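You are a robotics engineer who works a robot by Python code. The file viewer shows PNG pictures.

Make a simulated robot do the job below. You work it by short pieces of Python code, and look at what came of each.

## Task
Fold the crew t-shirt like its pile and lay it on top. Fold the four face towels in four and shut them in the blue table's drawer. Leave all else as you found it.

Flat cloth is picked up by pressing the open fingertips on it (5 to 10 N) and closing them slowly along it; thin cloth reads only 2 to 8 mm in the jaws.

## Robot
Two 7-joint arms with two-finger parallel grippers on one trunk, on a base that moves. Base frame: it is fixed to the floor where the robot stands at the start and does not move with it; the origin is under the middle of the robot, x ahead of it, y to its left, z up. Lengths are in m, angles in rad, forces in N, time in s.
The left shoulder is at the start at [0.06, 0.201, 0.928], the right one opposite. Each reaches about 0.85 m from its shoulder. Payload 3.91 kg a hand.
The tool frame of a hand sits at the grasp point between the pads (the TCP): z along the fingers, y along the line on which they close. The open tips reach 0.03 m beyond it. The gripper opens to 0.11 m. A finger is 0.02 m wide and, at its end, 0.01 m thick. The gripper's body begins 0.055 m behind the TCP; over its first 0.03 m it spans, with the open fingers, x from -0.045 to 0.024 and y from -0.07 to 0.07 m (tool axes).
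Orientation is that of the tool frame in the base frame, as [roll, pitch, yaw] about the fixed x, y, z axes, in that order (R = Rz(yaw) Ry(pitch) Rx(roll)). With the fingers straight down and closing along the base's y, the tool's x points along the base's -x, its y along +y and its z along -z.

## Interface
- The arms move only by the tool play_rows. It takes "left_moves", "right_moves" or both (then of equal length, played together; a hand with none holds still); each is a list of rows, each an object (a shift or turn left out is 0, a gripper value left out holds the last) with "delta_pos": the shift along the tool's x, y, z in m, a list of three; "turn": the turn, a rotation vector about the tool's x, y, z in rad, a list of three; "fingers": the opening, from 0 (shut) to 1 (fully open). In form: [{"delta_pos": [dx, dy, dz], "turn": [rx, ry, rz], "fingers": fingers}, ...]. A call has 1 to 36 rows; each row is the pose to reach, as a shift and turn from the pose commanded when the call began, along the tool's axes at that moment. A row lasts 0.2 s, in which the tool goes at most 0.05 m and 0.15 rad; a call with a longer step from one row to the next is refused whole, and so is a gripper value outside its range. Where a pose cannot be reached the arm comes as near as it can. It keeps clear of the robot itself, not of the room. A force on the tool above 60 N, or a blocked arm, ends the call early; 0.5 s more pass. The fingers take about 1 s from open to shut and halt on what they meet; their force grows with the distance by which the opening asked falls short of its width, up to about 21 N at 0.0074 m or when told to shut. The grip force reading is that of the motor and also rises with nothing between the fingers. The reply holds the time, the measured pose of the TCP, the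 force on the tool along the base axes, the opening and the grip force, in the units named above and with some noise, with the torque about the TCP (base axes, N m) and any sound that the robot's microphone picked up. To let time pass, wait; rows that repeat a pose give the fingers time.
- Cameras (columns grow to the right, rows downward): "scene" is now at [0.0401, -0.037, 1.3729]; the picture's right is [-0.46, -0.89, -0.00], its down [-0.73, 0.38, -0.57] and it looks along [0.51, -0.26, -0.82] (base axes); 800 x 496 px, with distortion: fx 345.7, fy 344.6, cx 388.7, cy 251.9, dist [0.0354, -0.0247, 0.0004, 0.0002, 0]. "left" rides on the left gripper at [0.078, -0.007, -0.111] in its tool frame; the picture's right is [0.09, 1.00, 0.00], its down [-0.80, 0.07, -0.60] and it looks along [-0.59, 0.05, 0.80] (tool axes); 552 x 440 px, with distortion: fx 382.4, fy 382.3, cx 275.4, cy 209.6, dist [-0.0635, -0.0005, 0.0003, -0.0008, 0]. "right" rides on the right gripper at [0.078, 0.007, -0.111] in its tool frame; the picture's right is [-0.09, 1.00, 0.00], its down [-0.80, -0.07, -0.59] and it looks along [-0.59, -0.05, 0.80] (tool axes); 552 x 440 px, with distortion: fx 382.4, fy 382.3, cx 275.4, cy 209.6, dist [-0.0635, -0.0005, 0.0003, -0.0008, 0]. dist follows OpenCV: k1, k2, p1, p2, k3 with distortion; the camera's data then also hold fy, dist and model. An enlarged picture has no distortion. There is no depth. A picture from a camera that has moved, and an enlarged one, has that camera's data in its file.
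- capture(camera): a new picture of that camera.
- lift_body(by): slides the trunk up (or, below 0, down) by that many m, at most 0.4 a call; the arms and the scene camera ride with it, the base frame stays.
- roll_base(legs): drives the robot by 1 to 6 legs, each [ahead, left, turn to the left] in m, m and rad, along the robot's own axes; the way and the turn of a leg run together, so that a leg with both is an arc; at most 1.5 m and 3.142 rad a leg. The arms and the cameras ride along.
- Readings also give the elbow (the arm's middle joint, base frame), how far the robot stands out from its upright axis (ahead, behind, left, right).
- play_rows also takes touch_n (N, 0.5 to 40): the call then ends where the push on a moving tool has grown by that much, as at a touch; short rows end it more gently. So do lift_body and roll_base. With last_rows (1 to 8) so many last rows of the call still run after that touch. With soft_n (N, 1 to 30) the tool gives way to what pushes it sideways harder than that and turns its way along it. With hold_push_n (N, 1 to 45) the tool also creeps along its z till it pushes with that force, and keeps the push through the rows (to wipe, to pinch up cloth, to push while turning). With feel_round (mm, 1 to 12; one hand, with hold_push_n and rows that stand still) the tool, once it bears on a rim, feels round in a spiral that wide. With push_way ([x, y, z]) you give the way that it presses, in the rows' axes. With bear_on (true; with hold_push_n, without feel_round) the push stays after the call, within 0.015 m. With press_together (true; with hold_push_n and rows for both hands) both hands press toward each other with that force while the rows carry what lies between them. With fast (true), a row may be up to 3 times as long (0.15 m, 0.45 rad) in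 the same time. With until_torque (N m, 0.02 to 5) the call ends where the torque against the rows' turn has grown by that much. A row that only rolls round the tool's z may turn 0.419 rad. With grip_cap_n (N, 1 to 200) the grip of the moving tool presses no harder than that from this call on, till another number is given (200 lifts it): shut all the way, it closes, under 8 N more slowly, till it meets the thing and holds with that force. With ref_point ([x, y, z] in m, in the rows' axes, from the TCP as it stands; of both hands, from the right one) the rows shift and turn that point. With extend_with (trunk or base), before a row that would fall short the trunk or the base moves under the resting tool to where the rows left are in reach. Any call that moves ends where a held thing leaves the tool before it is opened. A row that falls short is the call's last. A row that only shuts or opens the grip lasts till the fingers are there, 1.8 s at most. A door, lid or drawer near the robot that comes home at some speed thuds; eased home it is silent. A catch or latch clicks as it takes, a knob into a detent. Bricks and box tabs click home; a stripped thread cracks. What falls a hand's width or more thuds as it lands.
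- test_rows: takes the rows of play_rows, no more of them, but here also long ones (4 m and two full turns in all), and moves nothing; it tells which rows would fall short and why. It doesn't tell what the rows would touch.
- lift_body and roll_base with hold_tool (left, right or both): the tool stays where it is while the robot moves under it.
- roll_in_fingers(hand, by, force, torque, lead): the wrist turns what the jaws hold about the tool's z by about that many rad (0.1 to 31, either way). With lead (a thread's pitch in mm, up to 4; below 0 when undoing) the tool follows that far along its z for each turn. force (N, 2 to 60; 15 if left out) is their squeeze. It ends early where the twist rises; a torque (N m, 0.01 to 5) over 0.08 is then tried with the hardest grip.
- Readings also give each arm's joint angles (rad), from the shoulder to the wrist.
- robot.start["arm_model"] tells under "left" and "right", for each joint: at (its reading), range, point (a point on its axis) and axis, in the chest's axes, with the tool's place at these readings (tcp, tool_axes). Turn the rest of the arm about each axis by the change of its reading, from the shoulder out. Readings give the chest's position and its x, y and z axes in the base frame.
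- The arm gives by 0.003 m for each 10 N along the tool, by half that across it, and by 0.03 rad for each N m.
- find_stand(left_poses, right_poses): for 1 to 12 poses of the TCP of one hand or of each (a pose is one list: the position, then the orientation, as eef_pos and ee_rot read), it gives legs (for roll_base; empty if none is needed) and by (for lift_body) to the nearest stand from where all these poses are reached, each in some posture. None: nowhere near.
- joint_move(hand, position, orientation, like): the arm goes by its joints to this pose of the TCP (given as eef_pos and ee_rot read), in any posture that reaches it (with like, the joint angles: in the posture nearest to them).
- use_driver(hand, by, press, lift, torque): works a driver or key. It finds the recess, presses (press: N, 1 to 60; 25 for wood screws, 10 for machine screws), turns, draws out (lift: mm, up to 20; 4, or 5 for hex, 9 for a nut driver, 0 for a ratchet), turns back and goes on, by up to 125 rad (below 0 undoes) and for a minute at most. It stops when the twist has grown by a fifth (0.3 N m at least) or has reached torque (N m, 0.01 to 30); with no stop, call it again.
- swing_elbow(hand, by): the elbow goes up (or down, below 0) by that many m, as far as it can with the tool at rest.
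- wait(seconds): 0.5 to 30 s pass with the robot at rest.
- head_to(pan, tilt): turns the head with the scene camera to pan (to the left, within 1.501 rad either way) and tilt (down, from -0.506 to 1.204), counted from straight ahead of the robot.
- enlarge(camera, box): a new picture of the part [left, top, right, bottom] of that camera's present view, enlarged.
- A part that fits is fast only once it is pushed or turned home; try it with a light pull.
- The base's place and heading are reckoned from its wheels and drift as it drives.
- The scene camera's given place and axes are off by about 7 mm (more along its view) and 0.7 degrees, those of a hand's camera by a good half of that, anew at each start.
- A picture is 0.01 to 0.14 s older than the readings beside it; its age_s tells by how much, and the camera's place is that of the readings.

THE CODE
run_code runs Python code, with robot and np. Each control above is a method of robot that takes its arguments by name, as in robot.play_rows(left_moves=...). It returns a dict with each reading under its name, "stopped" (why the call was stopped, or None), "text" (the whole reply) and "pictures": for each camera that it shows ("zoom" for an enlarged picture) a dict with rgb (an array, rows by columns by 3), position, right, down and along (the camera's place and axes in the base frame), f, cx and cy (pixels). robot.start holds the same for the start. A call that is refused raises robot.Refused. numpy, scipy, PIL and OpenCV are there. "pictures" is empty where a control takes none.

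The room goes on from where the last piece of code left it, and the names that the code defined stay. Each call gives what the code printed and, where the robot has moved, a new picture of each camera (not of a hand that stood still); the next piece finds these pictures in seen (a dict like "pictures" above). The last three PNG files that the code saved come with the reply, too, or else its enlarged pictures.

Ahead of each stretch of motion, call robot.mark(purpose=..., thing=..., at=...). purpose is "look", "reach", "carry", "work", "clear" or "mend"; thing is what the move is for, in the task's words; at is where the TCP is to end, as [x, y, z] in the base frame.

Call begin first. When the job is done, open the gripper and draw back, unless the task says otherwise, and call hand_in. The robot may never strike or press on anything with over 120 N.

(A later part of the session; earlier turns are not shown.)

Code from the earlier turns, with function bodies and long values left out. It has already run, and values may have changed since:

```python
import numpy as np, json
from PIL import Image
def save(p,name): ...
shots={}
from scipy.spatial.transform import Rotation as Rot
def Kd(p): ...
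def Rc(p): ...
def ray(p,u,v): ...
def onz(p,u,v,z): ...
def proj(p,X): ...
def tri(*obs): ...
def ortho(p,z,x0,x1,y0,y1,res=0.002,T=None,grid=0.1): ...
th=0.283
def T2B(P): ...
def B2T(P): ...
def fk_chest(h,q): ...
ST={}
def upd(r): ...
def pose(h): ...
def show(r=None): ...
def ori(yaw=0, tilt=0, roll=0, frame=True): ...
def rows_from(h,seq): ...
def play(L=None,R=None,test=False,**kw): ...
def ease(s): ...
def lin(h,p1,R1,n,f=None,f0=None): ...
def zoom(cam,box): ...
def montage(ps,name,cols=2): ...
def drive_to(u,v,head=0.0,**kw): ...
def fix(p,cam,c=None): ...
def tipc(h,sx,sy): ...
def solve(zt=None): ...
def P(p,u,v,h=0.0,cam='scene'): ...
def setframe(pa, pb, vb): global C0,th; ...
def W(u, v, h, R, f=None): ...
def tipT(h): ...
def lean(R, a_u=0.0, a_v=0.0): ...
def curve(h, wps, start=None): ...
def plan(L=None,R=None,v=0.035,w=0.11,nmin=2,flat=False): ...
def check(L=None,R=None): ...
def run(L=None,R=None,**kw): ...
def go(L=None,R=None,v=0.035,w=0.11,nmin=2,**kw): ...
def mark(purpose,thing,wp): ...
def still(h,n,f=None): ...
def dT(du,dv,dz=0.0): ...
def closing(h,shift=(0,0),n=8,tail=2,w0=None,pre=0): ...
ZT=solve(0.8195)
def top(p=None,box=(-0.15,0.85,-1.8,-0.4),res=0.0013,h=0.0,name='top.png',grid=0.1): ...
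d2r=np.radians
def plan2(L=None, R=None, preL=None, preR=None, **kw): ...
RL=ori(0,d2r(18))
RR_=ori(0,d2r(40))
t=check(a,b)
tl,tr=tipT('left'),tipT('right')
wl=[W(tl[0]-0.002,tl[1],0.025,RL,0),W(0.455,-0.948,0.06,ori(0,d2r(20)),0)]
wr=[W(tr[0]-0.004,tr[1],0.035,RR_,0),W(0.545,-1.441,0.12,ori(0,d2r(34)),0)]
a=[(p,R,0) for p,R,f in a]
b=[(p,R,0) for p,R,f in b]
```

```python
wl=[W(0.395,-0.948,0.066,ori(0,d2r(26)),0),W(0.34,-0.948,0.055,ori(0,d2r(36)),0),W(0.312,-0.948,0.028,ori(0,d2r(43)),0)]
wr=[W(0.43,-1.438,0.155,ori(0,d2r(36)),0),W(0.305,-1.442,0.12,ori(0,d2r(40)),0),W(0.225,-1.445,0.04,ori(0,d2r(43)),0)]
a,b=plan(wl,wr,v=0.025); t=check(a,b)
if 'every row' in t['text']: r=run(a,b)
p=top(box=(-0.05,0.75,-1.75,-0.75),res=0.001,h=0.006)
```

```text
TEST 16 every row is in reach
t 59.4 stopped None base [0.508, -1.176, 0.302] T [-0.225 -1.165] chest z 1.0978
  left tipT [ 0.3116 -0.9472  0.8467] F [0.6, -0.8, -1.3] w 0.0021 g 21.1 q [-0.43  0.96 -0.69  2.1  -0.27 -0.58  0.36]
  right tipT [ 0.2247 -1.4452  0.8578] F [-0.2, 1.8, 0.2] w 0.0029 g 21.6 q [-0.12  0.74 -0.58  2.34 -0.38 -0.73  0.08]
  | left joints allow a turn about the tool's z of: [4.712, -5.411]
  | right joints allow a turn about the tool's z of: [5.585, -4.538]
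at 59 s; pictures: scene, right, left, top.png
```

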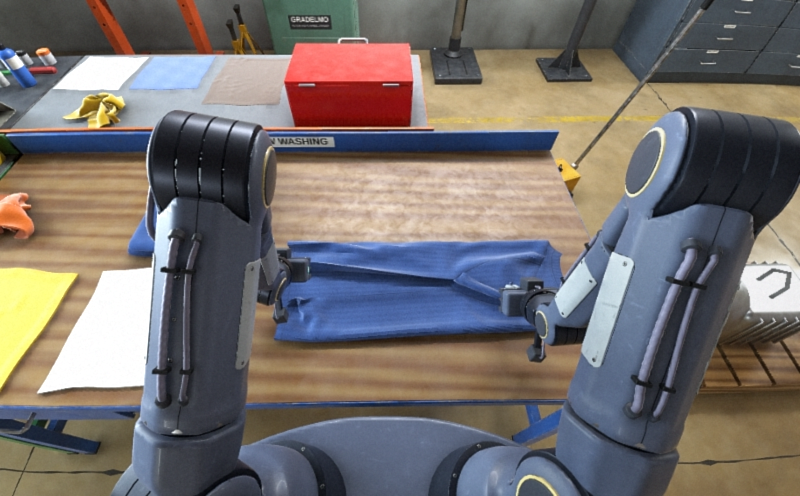

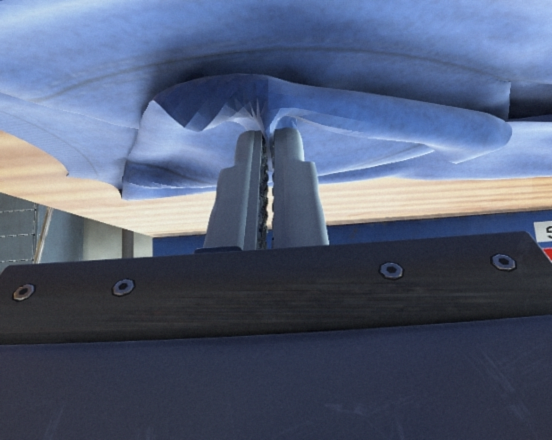

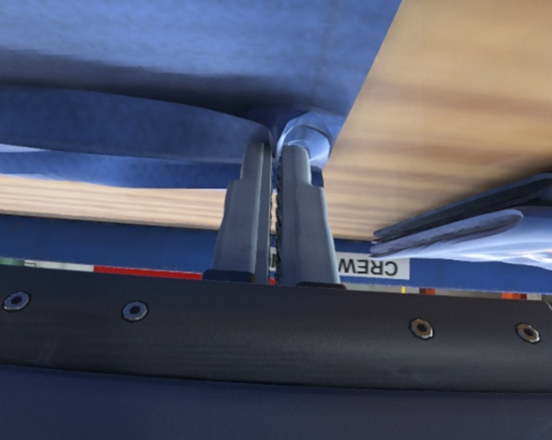

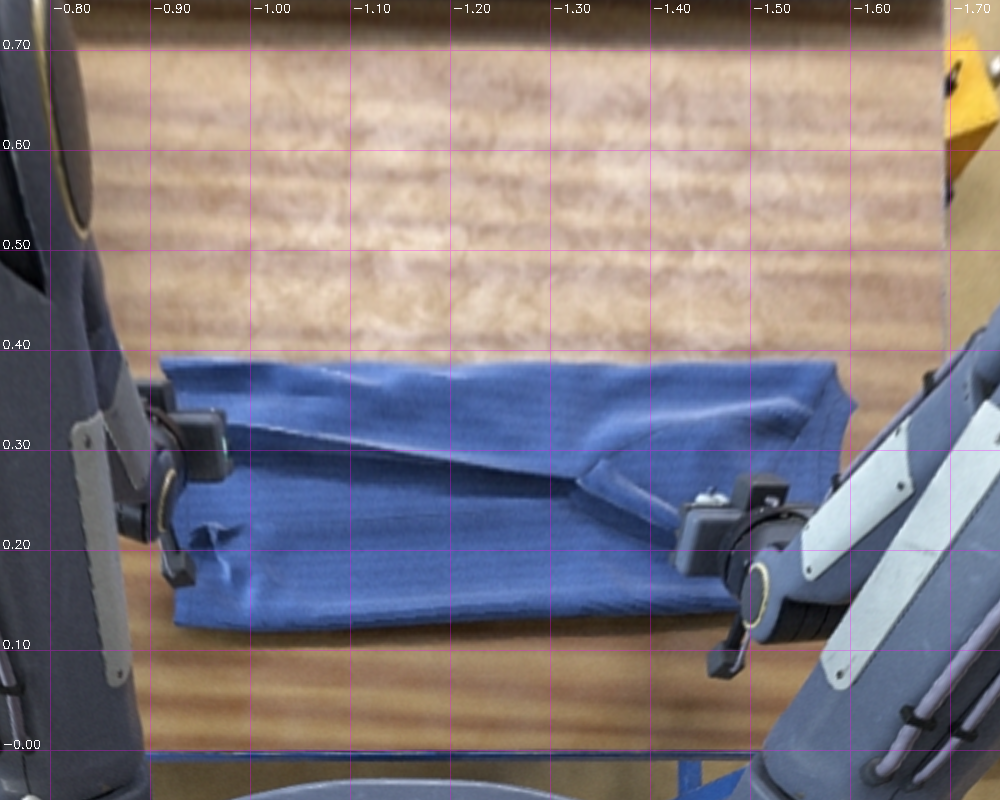

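```python
RE=ori(0,d2r(45))
a,b=plan([W(0.312,-0.944,0.018,RE,0)],[W(0.245,-1.445,0.024,RE,0)],v=0.012)
a+=[W(0.312-0.002*i,-0.944,0.018,RE,0.01*i) for i in(1,2,3,4,4)]
b+=[W(0.245-0.002*i,-1.445,0.024,RE,0.01*i) for i in(1,2,3,4,4)]
wl=[W(0.275,-0.944,0.04,RE,0.04),W(0.25,-0.93,0.10,ori(0,d2r(25)),0.04),W(0.2,-0.92,0.15,ori(0,d2r(0)),0.04)]
wr=[W(0.215,-1.445,0.045,RE,0.04),W(0.23,-1.49,0.10,ori(0,d2r(25)),0.04),W(0.3,-1.58,0.15,ori(0,d2r(0)),0.04)]
a,b=plan2(wl,wr,a,b); t=check(a,b)
mark('clear','crew t-shirt',wr[-1])
if 'every row' in t['text']: r=run(a,b)
p=top(box=(-0.05,0.75,-1.75,-0.75),res=0.001,h=0.006)
```

```text
TEST 19 every row is in reach
t 64.0 stopped None base [0.508, -1.176, 0.302] T [-0.225 -1.165] chest z 1.0978
  left tipT [ 0.2002 -0.9205  0.9694] F [-0.1, 0.0, -0.2] w 0.0399 g 0.1 q [-0.23  0.38 -0.31  1.9  -0.31  0.88  0.15]
  right tipT [ 0.2997 -1.5801  0.9699] F [-0.1, 0.1, -0.1] w 0.0399 g 0.0 q [ 0.37  0.64  0.08  1.26 -0.41  1.16 -0.18]
  | left joints allow a turn about the tool's z of: [3.491, -4.014]
  | right joints allow a turn about the tool's z of: [4.014, -3.142]
at 64 s; pictures: scene, right, left, top.png
```

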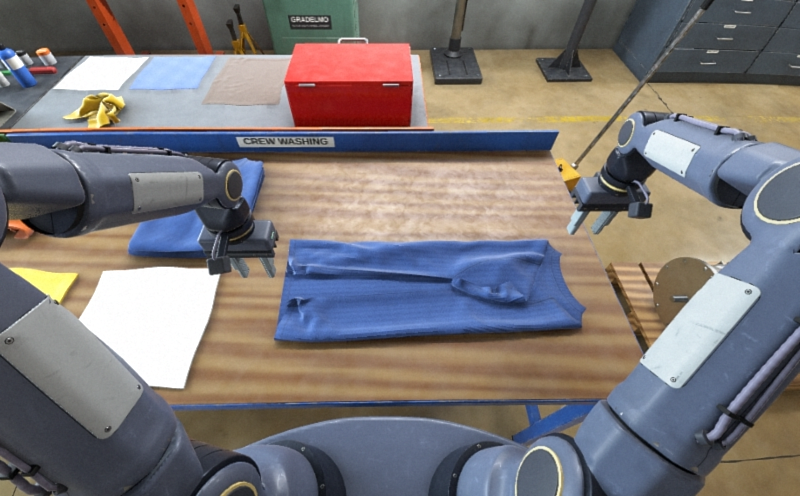

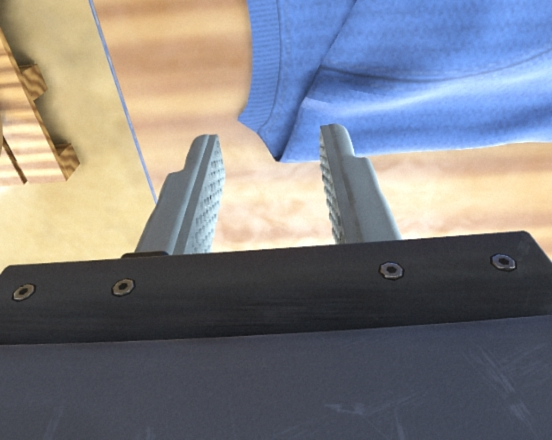

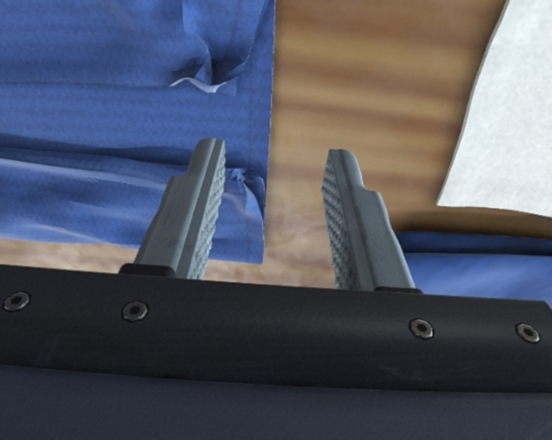

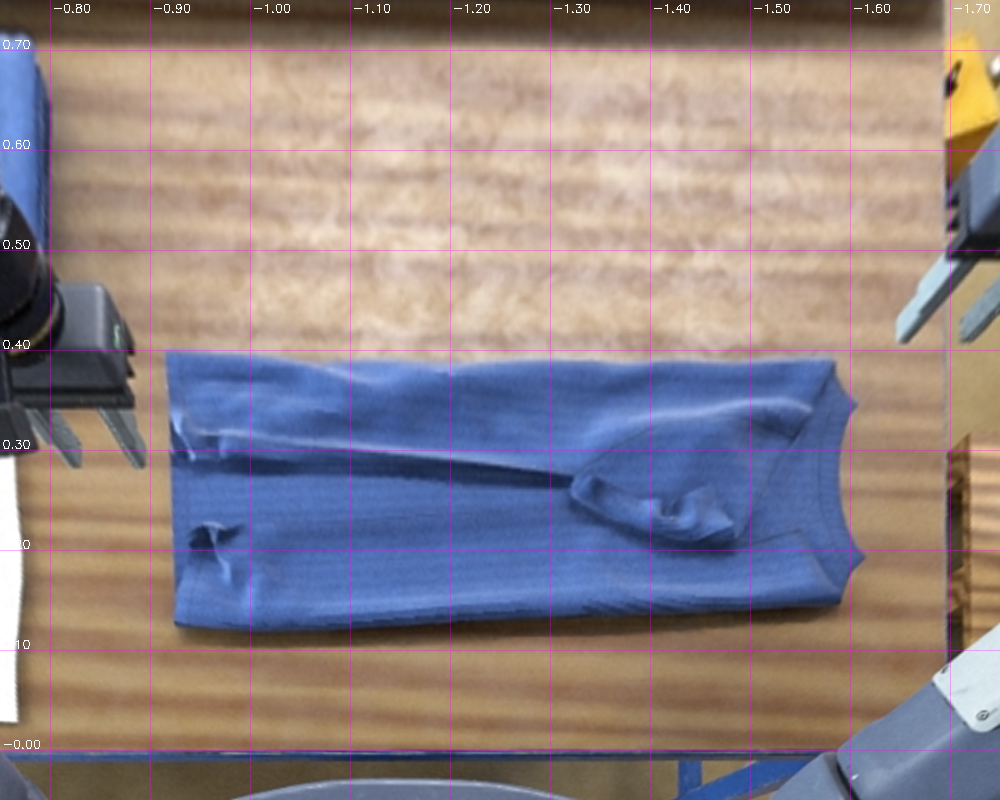

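```python
montage([zoom('scene',[260,225,440,355]),zoom('scene',[420,225,600,355]),zoom('left',[0,0,330,265]),zoom('right',[222,0,552,265])],'m.png')
```

```text
at 64 s; pictures: m.png
```

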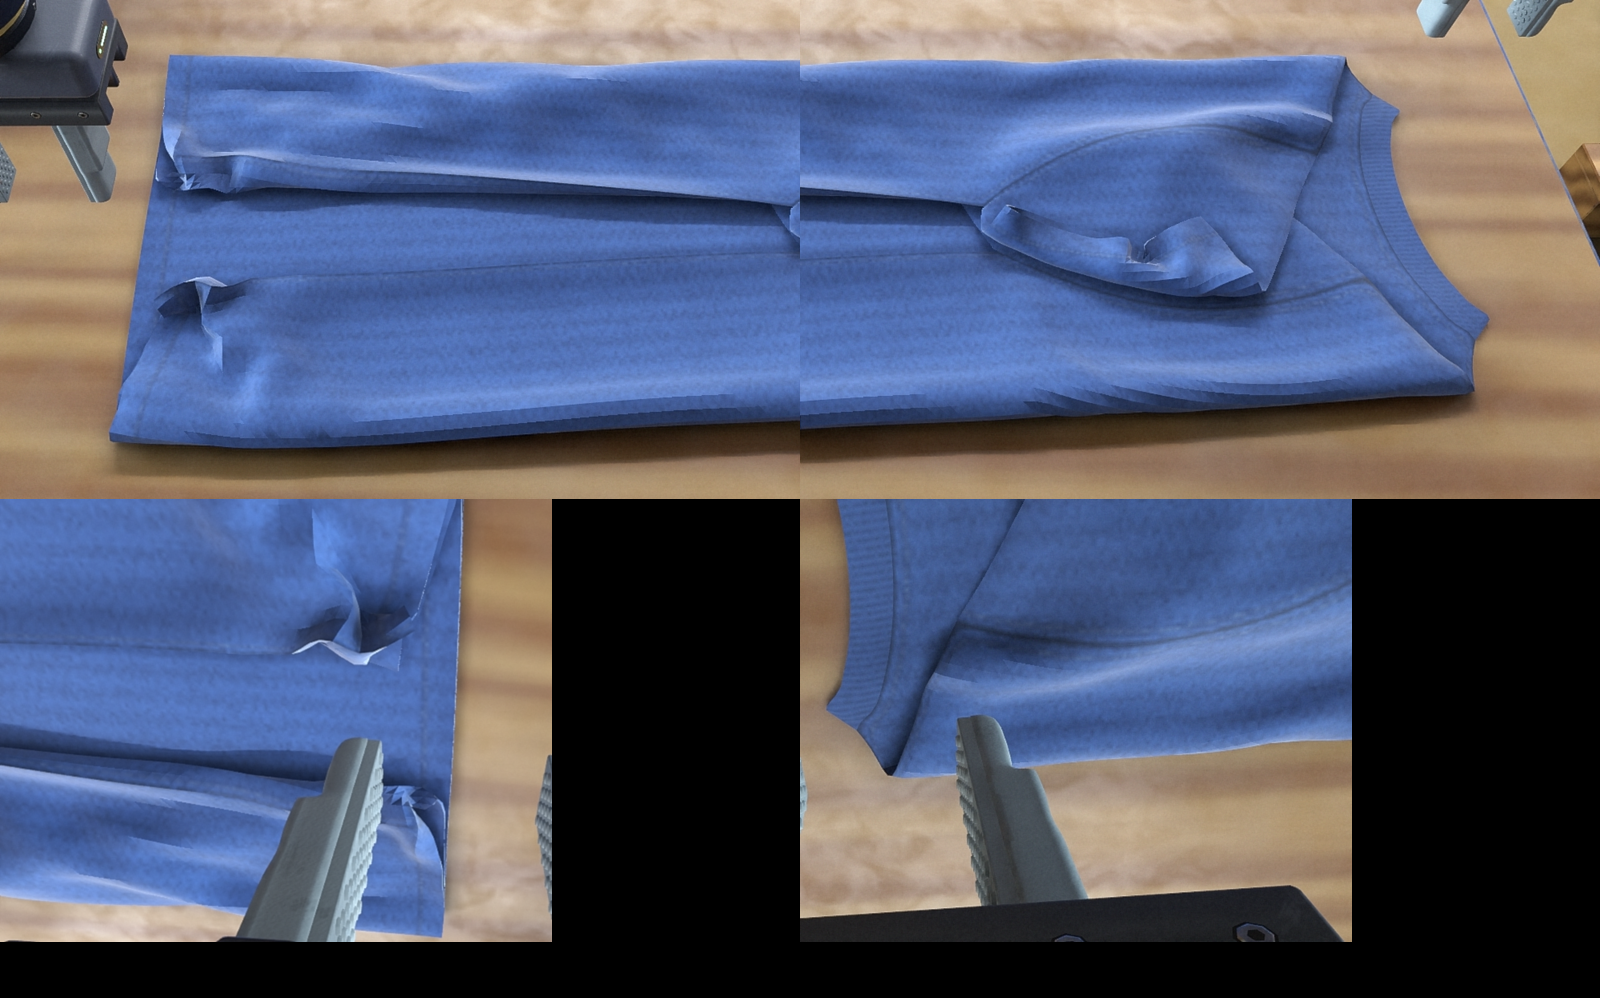

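```python
import os,glob
fs=sorted(glob.glob('/workdir/runs/start0/*')); print([os.path.basename(f) for f in fs if 'right' in f])
def emul(wps,du,dv,dh=0.0):
    # poses as they would stand to the robot after it has moved by du,dv (table frame) and turned by dh
    x,y,h=ST['robot x, y, heading']; c=np.array([x,y,0]); Rz=Rot.from_euler('z',-dh)
    return [(c+Rz.apply(p-dT(du,dv)-c),Rz*R,f) for p,R,f in wps]
RH=ori(0,d2r(20))
def hl(a): return lean(RH,0,d2r(a))
L1=[W(0.157,-0.93,0.07,RH,0.04),W(0.157,-0.946,0.012,RH,0.04),W(0.16,-1.17,0.2,hl(10))]
R1=[W(0.377,-1.1,0.10,RH,0.04),W(0.377,-0.941,0.012,RH,0.04),W(0.378,-1.17,0.2,hl(10))]
L2=emul([W(0.162,-1.355,0.2,hl(10)),W(0.165,-1.45,0.13,hl(20)),W(0.168,-1.55,0.03,hl(30))],0,-0.18)
R2=emul([W(0.38,-1.355,0.2,hl(10)),W(0.381,-1.45,0.13,hl(20)),W(0.382,-1.55,0.03,hl(30))],0,-0.18)
check(L1+L2,R1+R2)
im=Image.open([f for f in fs if 'right' in f and f.endswith('png')][-1]); print(im.info)
```

```text
[]
TEST 6 every row is in reach
Traceback (most recent call last):
  File "code30", line 15, in <module>
    im=Image.open([f for f in fs if 'right' in f and f.endswith('png')][-1]); print(im.info)
                  ~~~~~~~~~~~~~~~~~~~~~~~~~~~~~~~~~~~~~~~~~~~~~~~~~~~~~^^^^
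IndexError: list index out of range
at 64 s; pictures: scene
```

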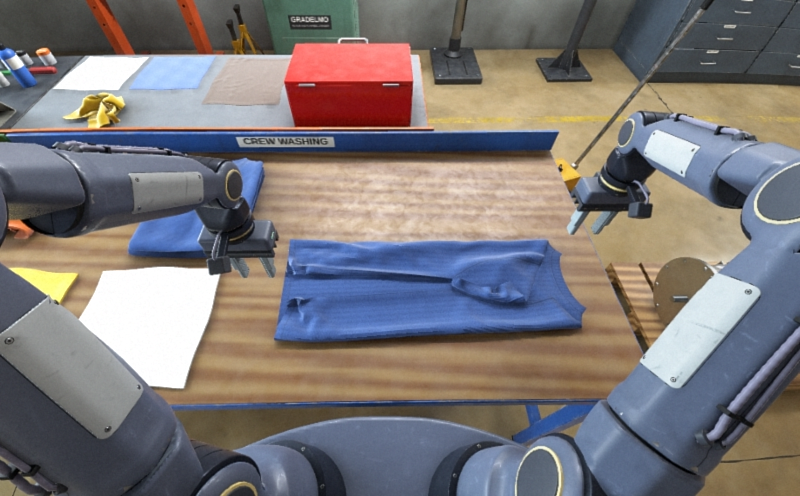

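```python
print(fs[:5],len(fs))
def handcam(h,p,R):
    ref=seen[h]; p0,Ra=pose(h); M=R*Ra.inv(); q=dict(ref)
    q['position']=p+M.apply(np.array(ref['position'])-p0)
    for k in('right','down','along'): q[k]=M.apply(np.array(ref[k]))
    return fix(q,h)
w=W(-0.0786,-1.4456,0.8467-ZT,ori(np.pi/2)); cam=handcam('right',w[0],w[1])
for z in(0.15,0.2,0.25,0.3):
    print(z,[np.round(B2T(onz(cam,*q,z))[0,:2]-[-0.378,-1.16],3) for q in[(309,100),(400,216),(420,0),(325,200),(335,15),(487,85),(470,158)]])
print('leg foot',B2T(onz(fix(shots['e'],'scene'),503,404,0)),B2T(onz(fix(shots['e'],'scene'),515,406,0)),B2T(onz(fix(shots['er'],'right'),226,18,0)),B2T(onz(fix(shots['er'],'right'),224,3,0)))
```

```text
['/workdir/runs/start0/a.png', '/workdir/runs/start0/m.png', '/workdir/runs/start0/m1.png', '/workdir/runs/start0/m2.png', '/workdir/runs/start0/m3.png'] 11
0.15 [array([ 0.24, -0.04]), array([-0.001,  0.314]), array([ 0.012, -0.23 ]), array([0.207, 0.241]), array([ 0.181, -0.214]), array([-0.163, -0.045]), array([-0.162,  0.143])]
0.2 [array([ 0.243, -0.059]), array([0.016, 0.274]), array([ 0.028, -0.238]), array([0.212, 0.205]), array([ 0.188, -0.223]), array([-0.136, -0.064]), array([-0.135,  0.113])]
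0.25 [array([ 0.246, -0.078]), array([0.034, 0.234]), array([ 0.045, -0.246]), array([0.217, 0.169]), array([ 0.194, -0.231]), array([-0.108, -0.083]), array([-0.108,  0.083])]
0.3 [array([ 0.249, -0.097]), array([0.051, 0.193]), array([ 0.062, -0.253]), array([0.222, 0.133]), array([ 0.201, -0.24 ]), array([-0.081, -0.102]), array([-0.08 ,  0.053])]
leg foot [[ 0.0209336  -1.64420189  0.        ]] [[ 0.01292424 -1.69182157  0.        ]] [[ 0.05210848 -1.65578111  0.        ]] [[ 0.01373058 -1.65444467  0.        ]]
at 64 s; pictures: none, as the robot has not moved
```

```python
wl=[W(0.165,-0.93,0.09,ori(0,d2r(14)),0.044),W(0.157,-0.948,0.045,RH,0.044),W(0.157,-0.952,0.016,RH,0.044)]
wr=[W(0.37,-1.10,0.10,ori(0,d2r(16)),0.044),W(0.378,-0.955,0.05,RH,0.044),W(0.380,-0.944,0.016,RH,0.044)]
a,b=plan(wl,wr,v=0.038); t=check(a,b)
mark('reach','crew t-shirt',wl[-1])
if 'every row' in t['text']: r=run(a,b)
```

```text
TEST 19 every row is in reach
t 69.0 stopped None base [0.508, -1.176, 0.302] T [-0.225 -1.165] chest z 1.0971
  left tipT [ 0.1576 -0.9521  0.8351] F [0.2, -0.4, -0.8] w 0.0428 g 0.2 q [-0.55  0.79 -0.76  2.38 -0.6  -0.29  0.62]
  right tipT [ 0.3798 -0.9441  0.8335] F [-0.3, 0.8, 0.1] w 0.043 g 0.1 q [-0.71  1.63 -0.03  0.49 -0.54  1.03  0.91]
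  | left joints allow a turn about the tool's z of: [2.094, -5.236]
  | right joints allow a turn about the tool's z of: [2.094, -4.014]
at 69 s; pictures: scene, right, left
```

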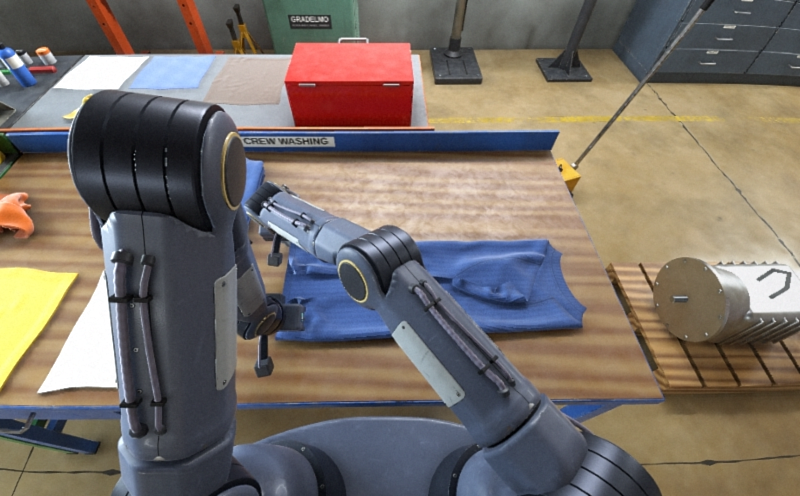

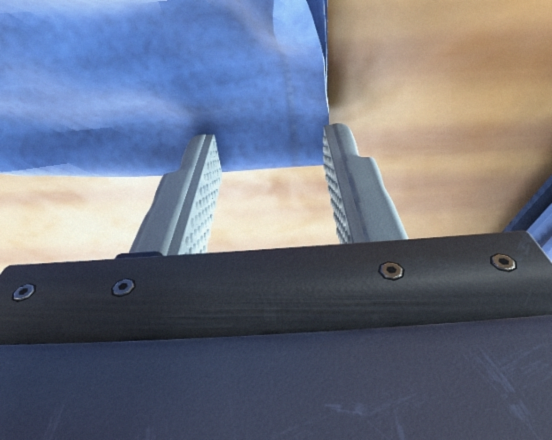

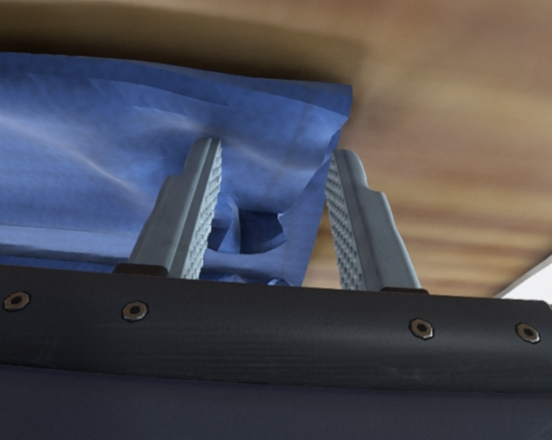

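```python
def pinch_rows(h,first=(0,0,0),shift=(0,0),n=8,pre=6,tail=3,w0=None):
    p,R=pose(h); w0=ST[h+'_width'] if w0 is None else w0
    p1=p+dT(*first); out=[(p+(p1-p)*min(1,(i+1)/2),R,None) for i in range(pre)]
    for i in range(1,n+1): out.append((p1+dT(*shift)*i/n,R,w0*(1-i/n)/0.11))
    return out+[out[-1]]*tail
mark('work','crew t-shirt',W(0.168,-1.55,0.03,RH))
r=run(pinch_rows('left',(-0.002,-0.004,-0.003),(0,-0.014),pre=7),pinch_rows('right',(-0.002,-0.004,-0.002),(0,-0.014),pre=7),hold_push_n=8)
```

```text
t 72.8 stopped None base [0.508, -1.176, 0.302] T [-0.225 -1.165] chest z 1.0972
  left tipT [ 0.1587 -0.9696  0.8272] F [-0.4, 1.5, 8.0] w 0.0082 g 6.8 q [-0.6   0.86 -0.74  2.37 -0.52 -0.31  0.64]
  right tipT [ 0.383  -0.9615  0.8257] F [-2.1, 1.4, 8.4] w 0.0078 g 9.2 q [-0.68  1.59 -0.04  0.59 -0.55  0.96  0.93]
  | left joints allow a turn about the tool's z of: [1.745, -5.236]
  | right joints allow a turn about the tool's z of: [2.269, -4.014]
at 73 s; pictures: scene, right, left
```

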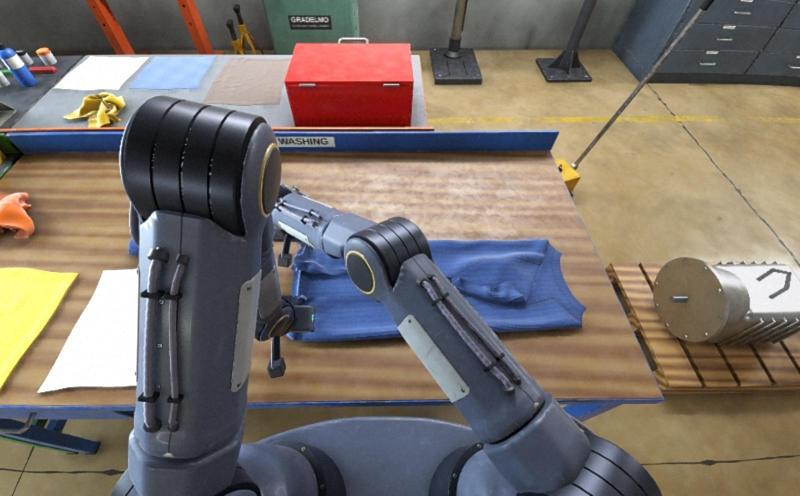

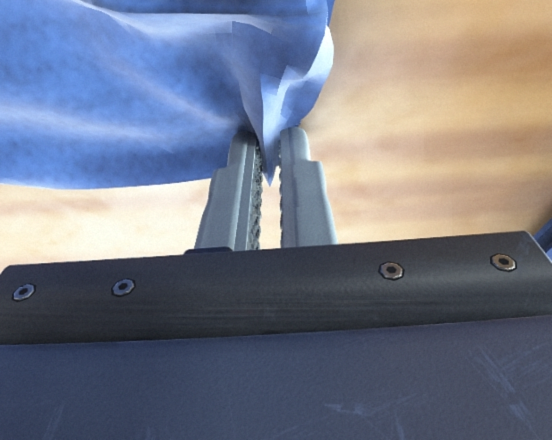

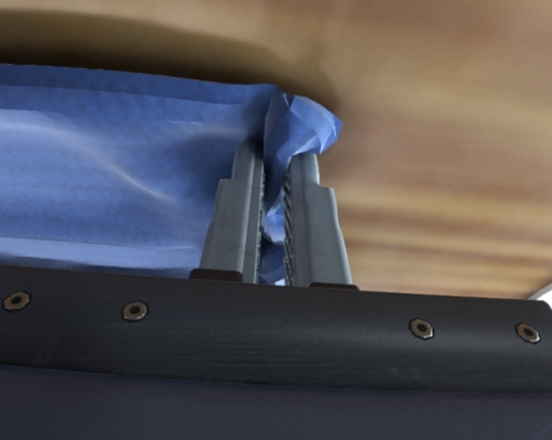

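```python
wl=[W(0.158,-0.978,0.025,RH,0),W(0.158,-1.05,0.09,hl(4),0),W(0.160,-1.19,0.19,hl(10),0)]
wr=[W(0.382,-0.970,0.025,RH,0),W(0.381,-1.045,0.09,hl(4),0),W(0.382,-1.186,0.19,hl(10),0)]
a,b=plan(wl,wr,v=0.028); a=still('left',2,0)+[(p,R,0) for p,R,f in a]; b=still('right',2,0)+[(p,R,0) for p,R,f in b]
t=check(a,b)
if 'every row' in t['text']: r=run(a,b)
```

```text
TEST 14 every row is in reach
t 76.9 stopped None base [0.508, -1.176, 0.302] T [-0.225 -1.165] chest z 1.0971
  left tipT [ 0.1596 -1.1899  1.0052] F [0.4, -0.2, -0.9] w 0.0078 g 5.3 q [-1.39  0.72 -0.7   1.89 -0.24  0.79  0.91]
  right tipT [ 0.3822 -1.1861  1.0052] F [-0.3, 0.5, 0.0] w 0.0067 g 7.0 q [-0.35  0.79  0.04  1.35 -0.45  0.78  0.62]
  | left joints allow a turn about the tool's z of: [4.538, -1.222]
  | right joints allow a turn about the tool's z of: [2.967, -4.014]
at 77 s; pictures: scene, right, left
```

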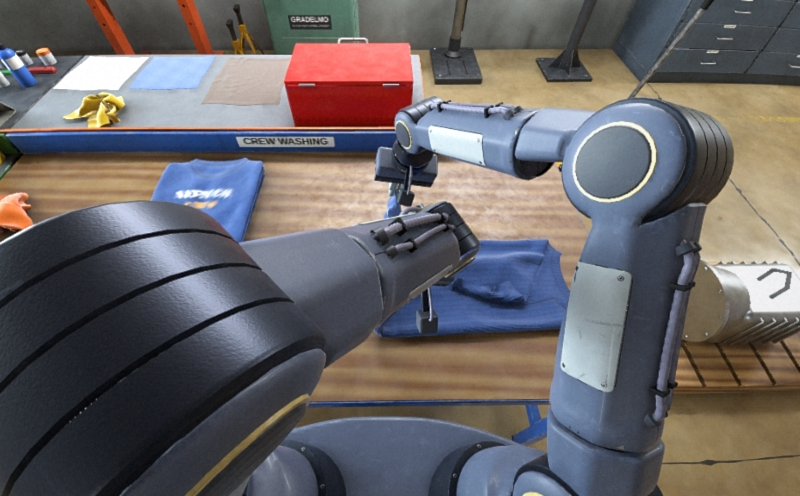

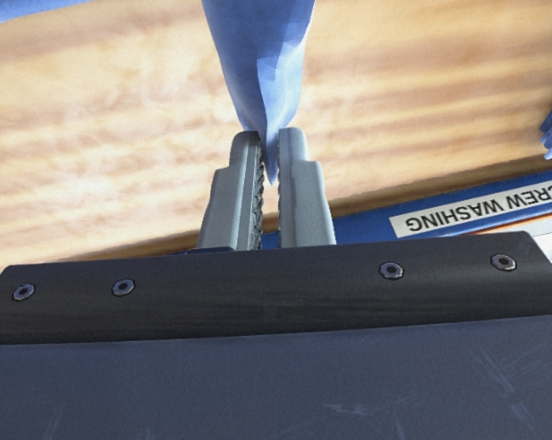

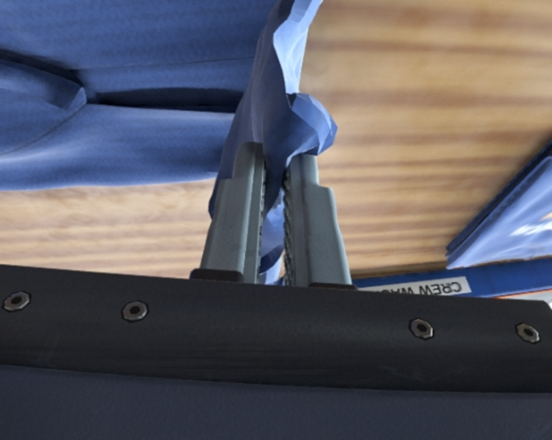

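```python
r=drive_to(-0.225,-1.345,head=ST['robot x, y, heading'][2]-th); show(r)
wl=[W(0.165,-1.45,0.125,hl(20),0),W(0.168,-1.53,0.05,hl(30),0)]
wr=[W(0.381,-1.447,0.125,hl(20),0),W(0.379,-1.527,0.05,hl(30),0)]
a,b=plan(wl,wr,v=0.025); t=check(a,b)
if 'every row' in t['text']: r=run(a,b)
p=top(box=(-0.05,0.75,-1.85,-0.85),res=0.001,h=0.006)
```

```text
legs [[ 0.003 -0.18   0.   ]]
t 79.2 stopped None base [0.5568, -1.3459, 0.3] T [-0.231 -1.342] chest z 1.0971
  left tipT [ 0.1591 -1.3699  1.0054] F [0.6, -0.1, -1.0] w 0.0078 g 4.9 q [-1.39  0.72 -0.7   1.89 -0.24  0.79  0.91]
  right tipT [ 0.3819 -1.3656  1.005 ] F [-0.5, 0.4, -0.2] w 0.0067 g 7.1 q [-0.35  0.79  0.04  1.35 -0.45  0.78  0.61]
TEST 10 every row is in reach
t 81.9 stopped None base [0.5568, -1.3459, 0.3] T [-0.231 -1.342] chest z 1.0972
  left tipT [ 0.1678 -1.5302  0.8685] F [0.4, -0.6, -1.0] w 0.0063 g 14.1 q [-1.32  1.5  -0.53  1.09 -0.16  1.22  1.05]
  right tipT [ 0.3789 -1.527   0.869 ] F [-0.5, 0.5, 0.1] w 0.0053 g 16.8 q [ 0.47  0.92  0.44  1.5  -0.22  0.48 -0.06]
  | left joints allow a turn about the tool's z of: [4.363, -1.222]
  | right joints allow a turn about the tool's z of: [2.269, -3.491]
at 82 s; pictures: scene, right, left, top.png
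```

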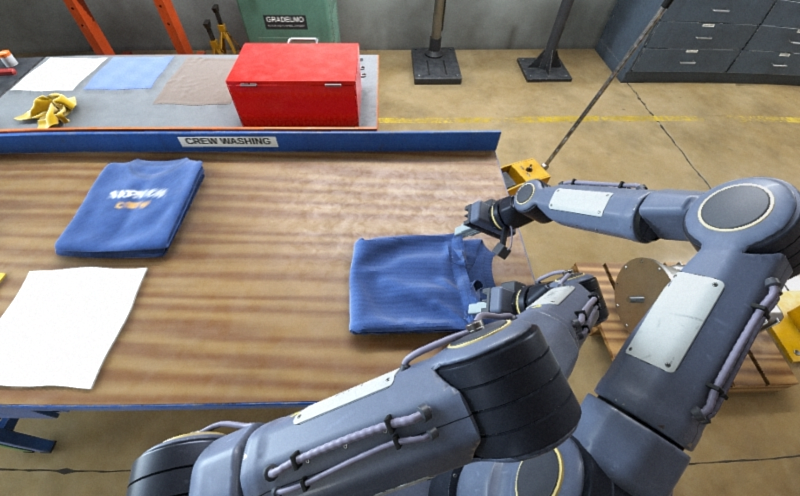

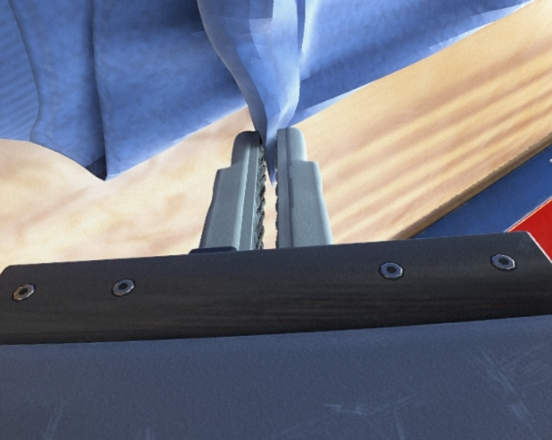

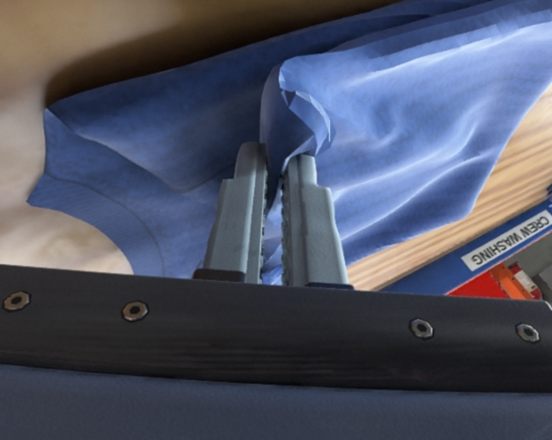

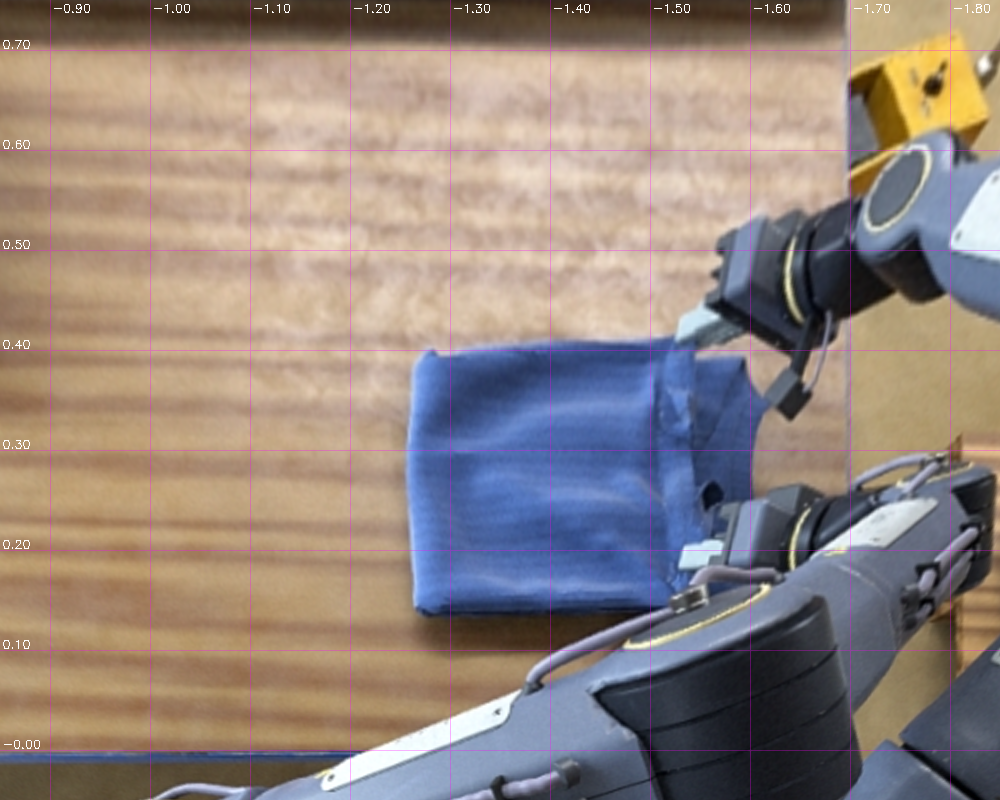

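```python
RE=hl(32)
a,b=plan([W(0.168,-1.556,0.026,RE,0)],[W(0.377,-1.555,0.026,RE,0)],v=0.012)
a+=[W(0.168,-1.556-0.003*i,0.026+0.0015*i,RE,0.006+0.008*i) for i in(1,2,3,4,4)]
b+=[W(0.377,-1.555-0.003*i,0.026+0.0015*i,RE,0.006+0.008*i) for i in(1,2,3,4,4)]
wl=[W(0.16,-1.59,0.055,hl(26),0.04),W(0.15,-1.56,0.11,hl(12),0.04),W(0.15,-1.27,0.11,ori(0,d2r(8)),0.044)]
wr=[W(0.37,-1.59,0.055,hl(26),0.04),W(0.37,-1.56,0.11,hl(12),0.04),W(0.38,-1.40,0.12,ori(d2r(40),d2r(0)),0.044)]
a,b=plan2(wl[:2],wr[:2],a,b); t=check(a,b)
mark('clear','crew t-shirt',wl[1])
if 'every row' in t['text']: r=run(a,b)
p=top(box=(-0.05,0.75,-1.85,-0.85),res=0.001,h=0.012)
```

```text
TEST 15 every row is in reach
t 89.9 stopped None base [0.5568, -1.3459, 0.3] T [-0.231 -1.342] chest z 1.0971
  left tipT [ 0.1502 -1.5603  0.929 ] F [0.3, -0.4, -0.9] w 0.0407 g 0.2 q [-1.37  1.25 -0.5   1.29 -0.11  1.01  1.1 ]
  right tipT [ 0.3699 -1.5591  0.9285] F [-0.1, 0.5, 0.0] w 0.0409 g 0.2 q [ 0.19  0.7   0.17  1.55 -0.4   0.56  0.19]
  | left joints allow a turn about the tool's z of: [4.538, -1.571]
  | right joints allow a turn about the tool's z of: [1.396, -3.665]
at 90 s; pictures: scene, right, left, top.png
```

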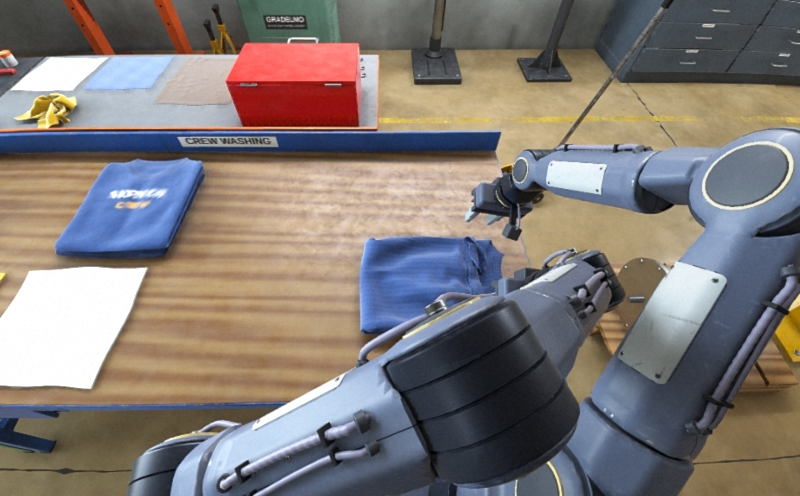

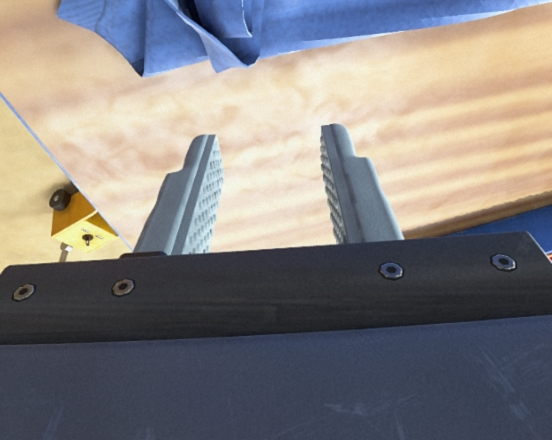

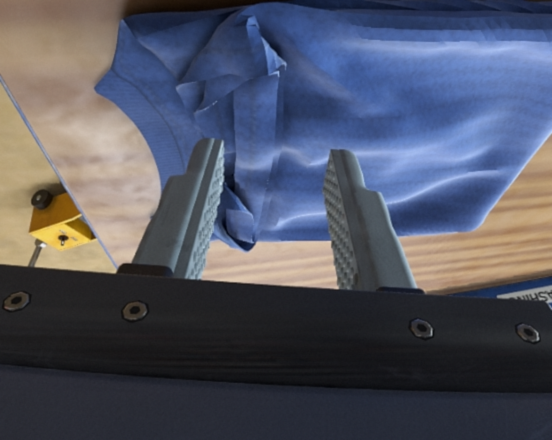

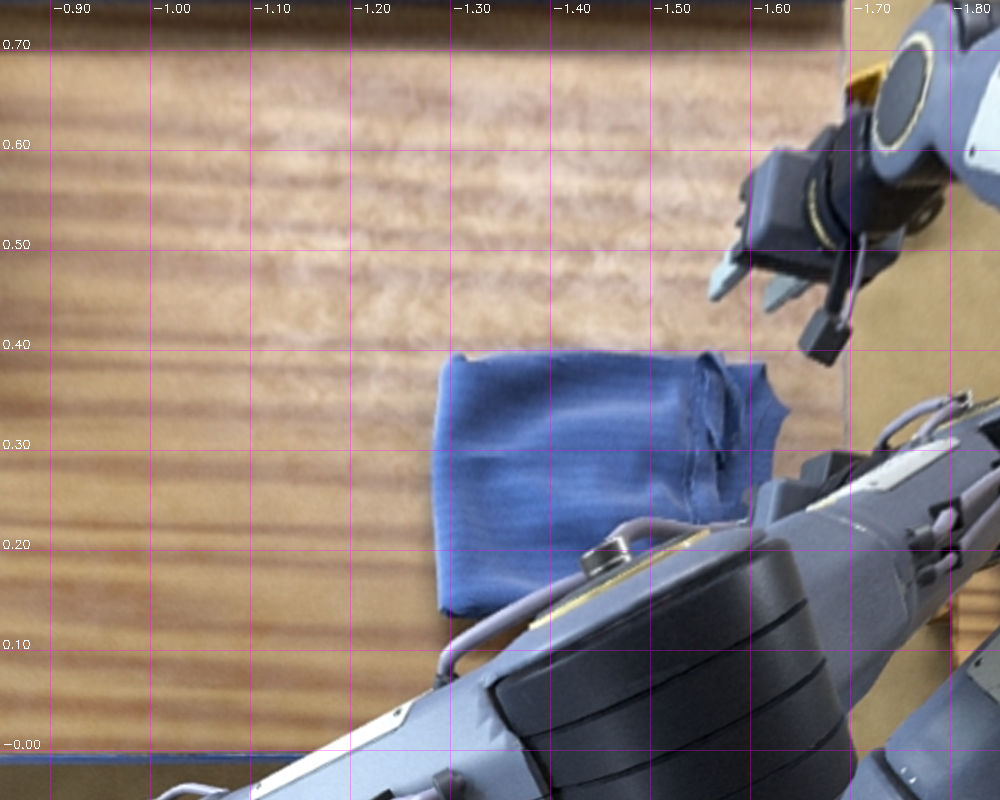

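```python
montage([zoom('scene',[345,220,525,340]),zoom('scene',[440,225,540,300]),zoom('left',[70,0,400,265]),zoom('right',[50,0,330,200])],'m.png')
sl=seen['left']; sr=seen['right']; sc=seen['scene']
```

```text
at 90 s; pictures: m.png
```

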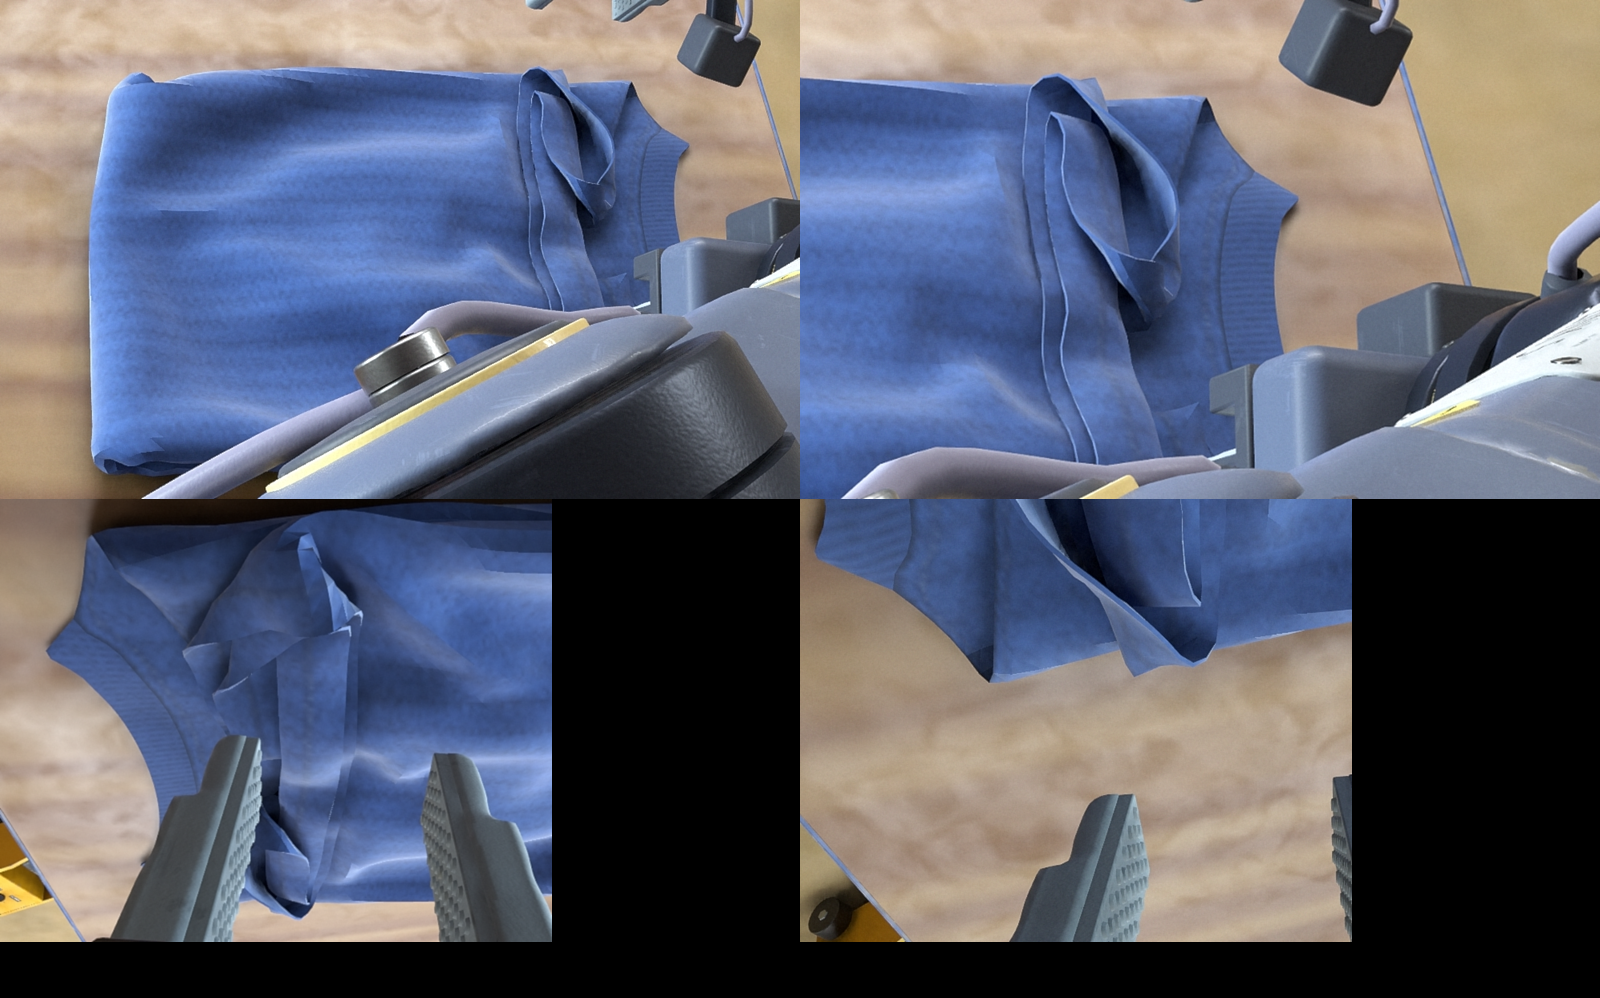

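```python
RS=lean(ori(0),0,d2r(-45))
wl=[W(0.165,-1.27,0.10,lean(ori(0,d2r(5)),0,d2r(-28)),0.055),W(0.168,-1.245,0.055,RS,0.055)]
wr=[W(0.365,-1.27,0.10,lean(ori(0,d2r(5)),0,d2r(-28)),0.055),W(0.365,-1.245,0.055,RS,0.055)]
mark('reach','crew t-shirt',wl[-1])
r=drive_to(-0.225,-1.18,head=ST['robot x, y, heading'][2]-th); show(r)
a,b=plan(wl,wr,v=0.035); t=check(a,b)
if 'every row' in t['text']: r=run(a,b)
p=top(box=(-0.05,0.75,-1.85,-0.85),res=0.001,h=0.012)
```

```text
legs [[0.004 0.162 0.   ]]
t 91.7 stopped None base [0.5183, -1.1853, 0.305] T [-0.218 -1.177] chest z 1.0971
  left tipT [ 0.1559 -1.395   0.9299] F [0.1, -0.2, -0.8] w 0.0407 g 0.0 q [-1.37  1.24 -0.5   1.29 -0.11  1.01  1.1 ]
  right tipT [ 0.3754 -1.3932  0.9292] F [-0.5, 0.5, 0.2] w 0.0409 g 0.1 q [ 0.19  0.7   0.17  1.55 -0.4   0.56  0.19]
TEST 11 every row is in reach
t 95.1 stopped None base [0.5183, -1.1853, 0.305] T [-0.218 -1.177] chest z 1.0971
  left tipT [ 0.1681 -1.2446  0.8744] F [-0.2, -0.3, -0.4] w 0.0548 g 0.1 q [0.22 0.97 0.52 2.02 0.06 0.17 0.03]
  right tipT [ 0.3653 -1.2436  0.8738] F [0.5, 0.7, 0.4] w 0.0554 g 0.1 q [-0.57  1.51 -0.27  0.7  -0.69  1.58  0.69]
  | left joints allow a turn about the tool's z of: [4.189, -4.014]
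  | right joints allow a turn about the tool's z of: [2.443, -3.665]
at 95 s; pictures: scene, right, left, top.png
```

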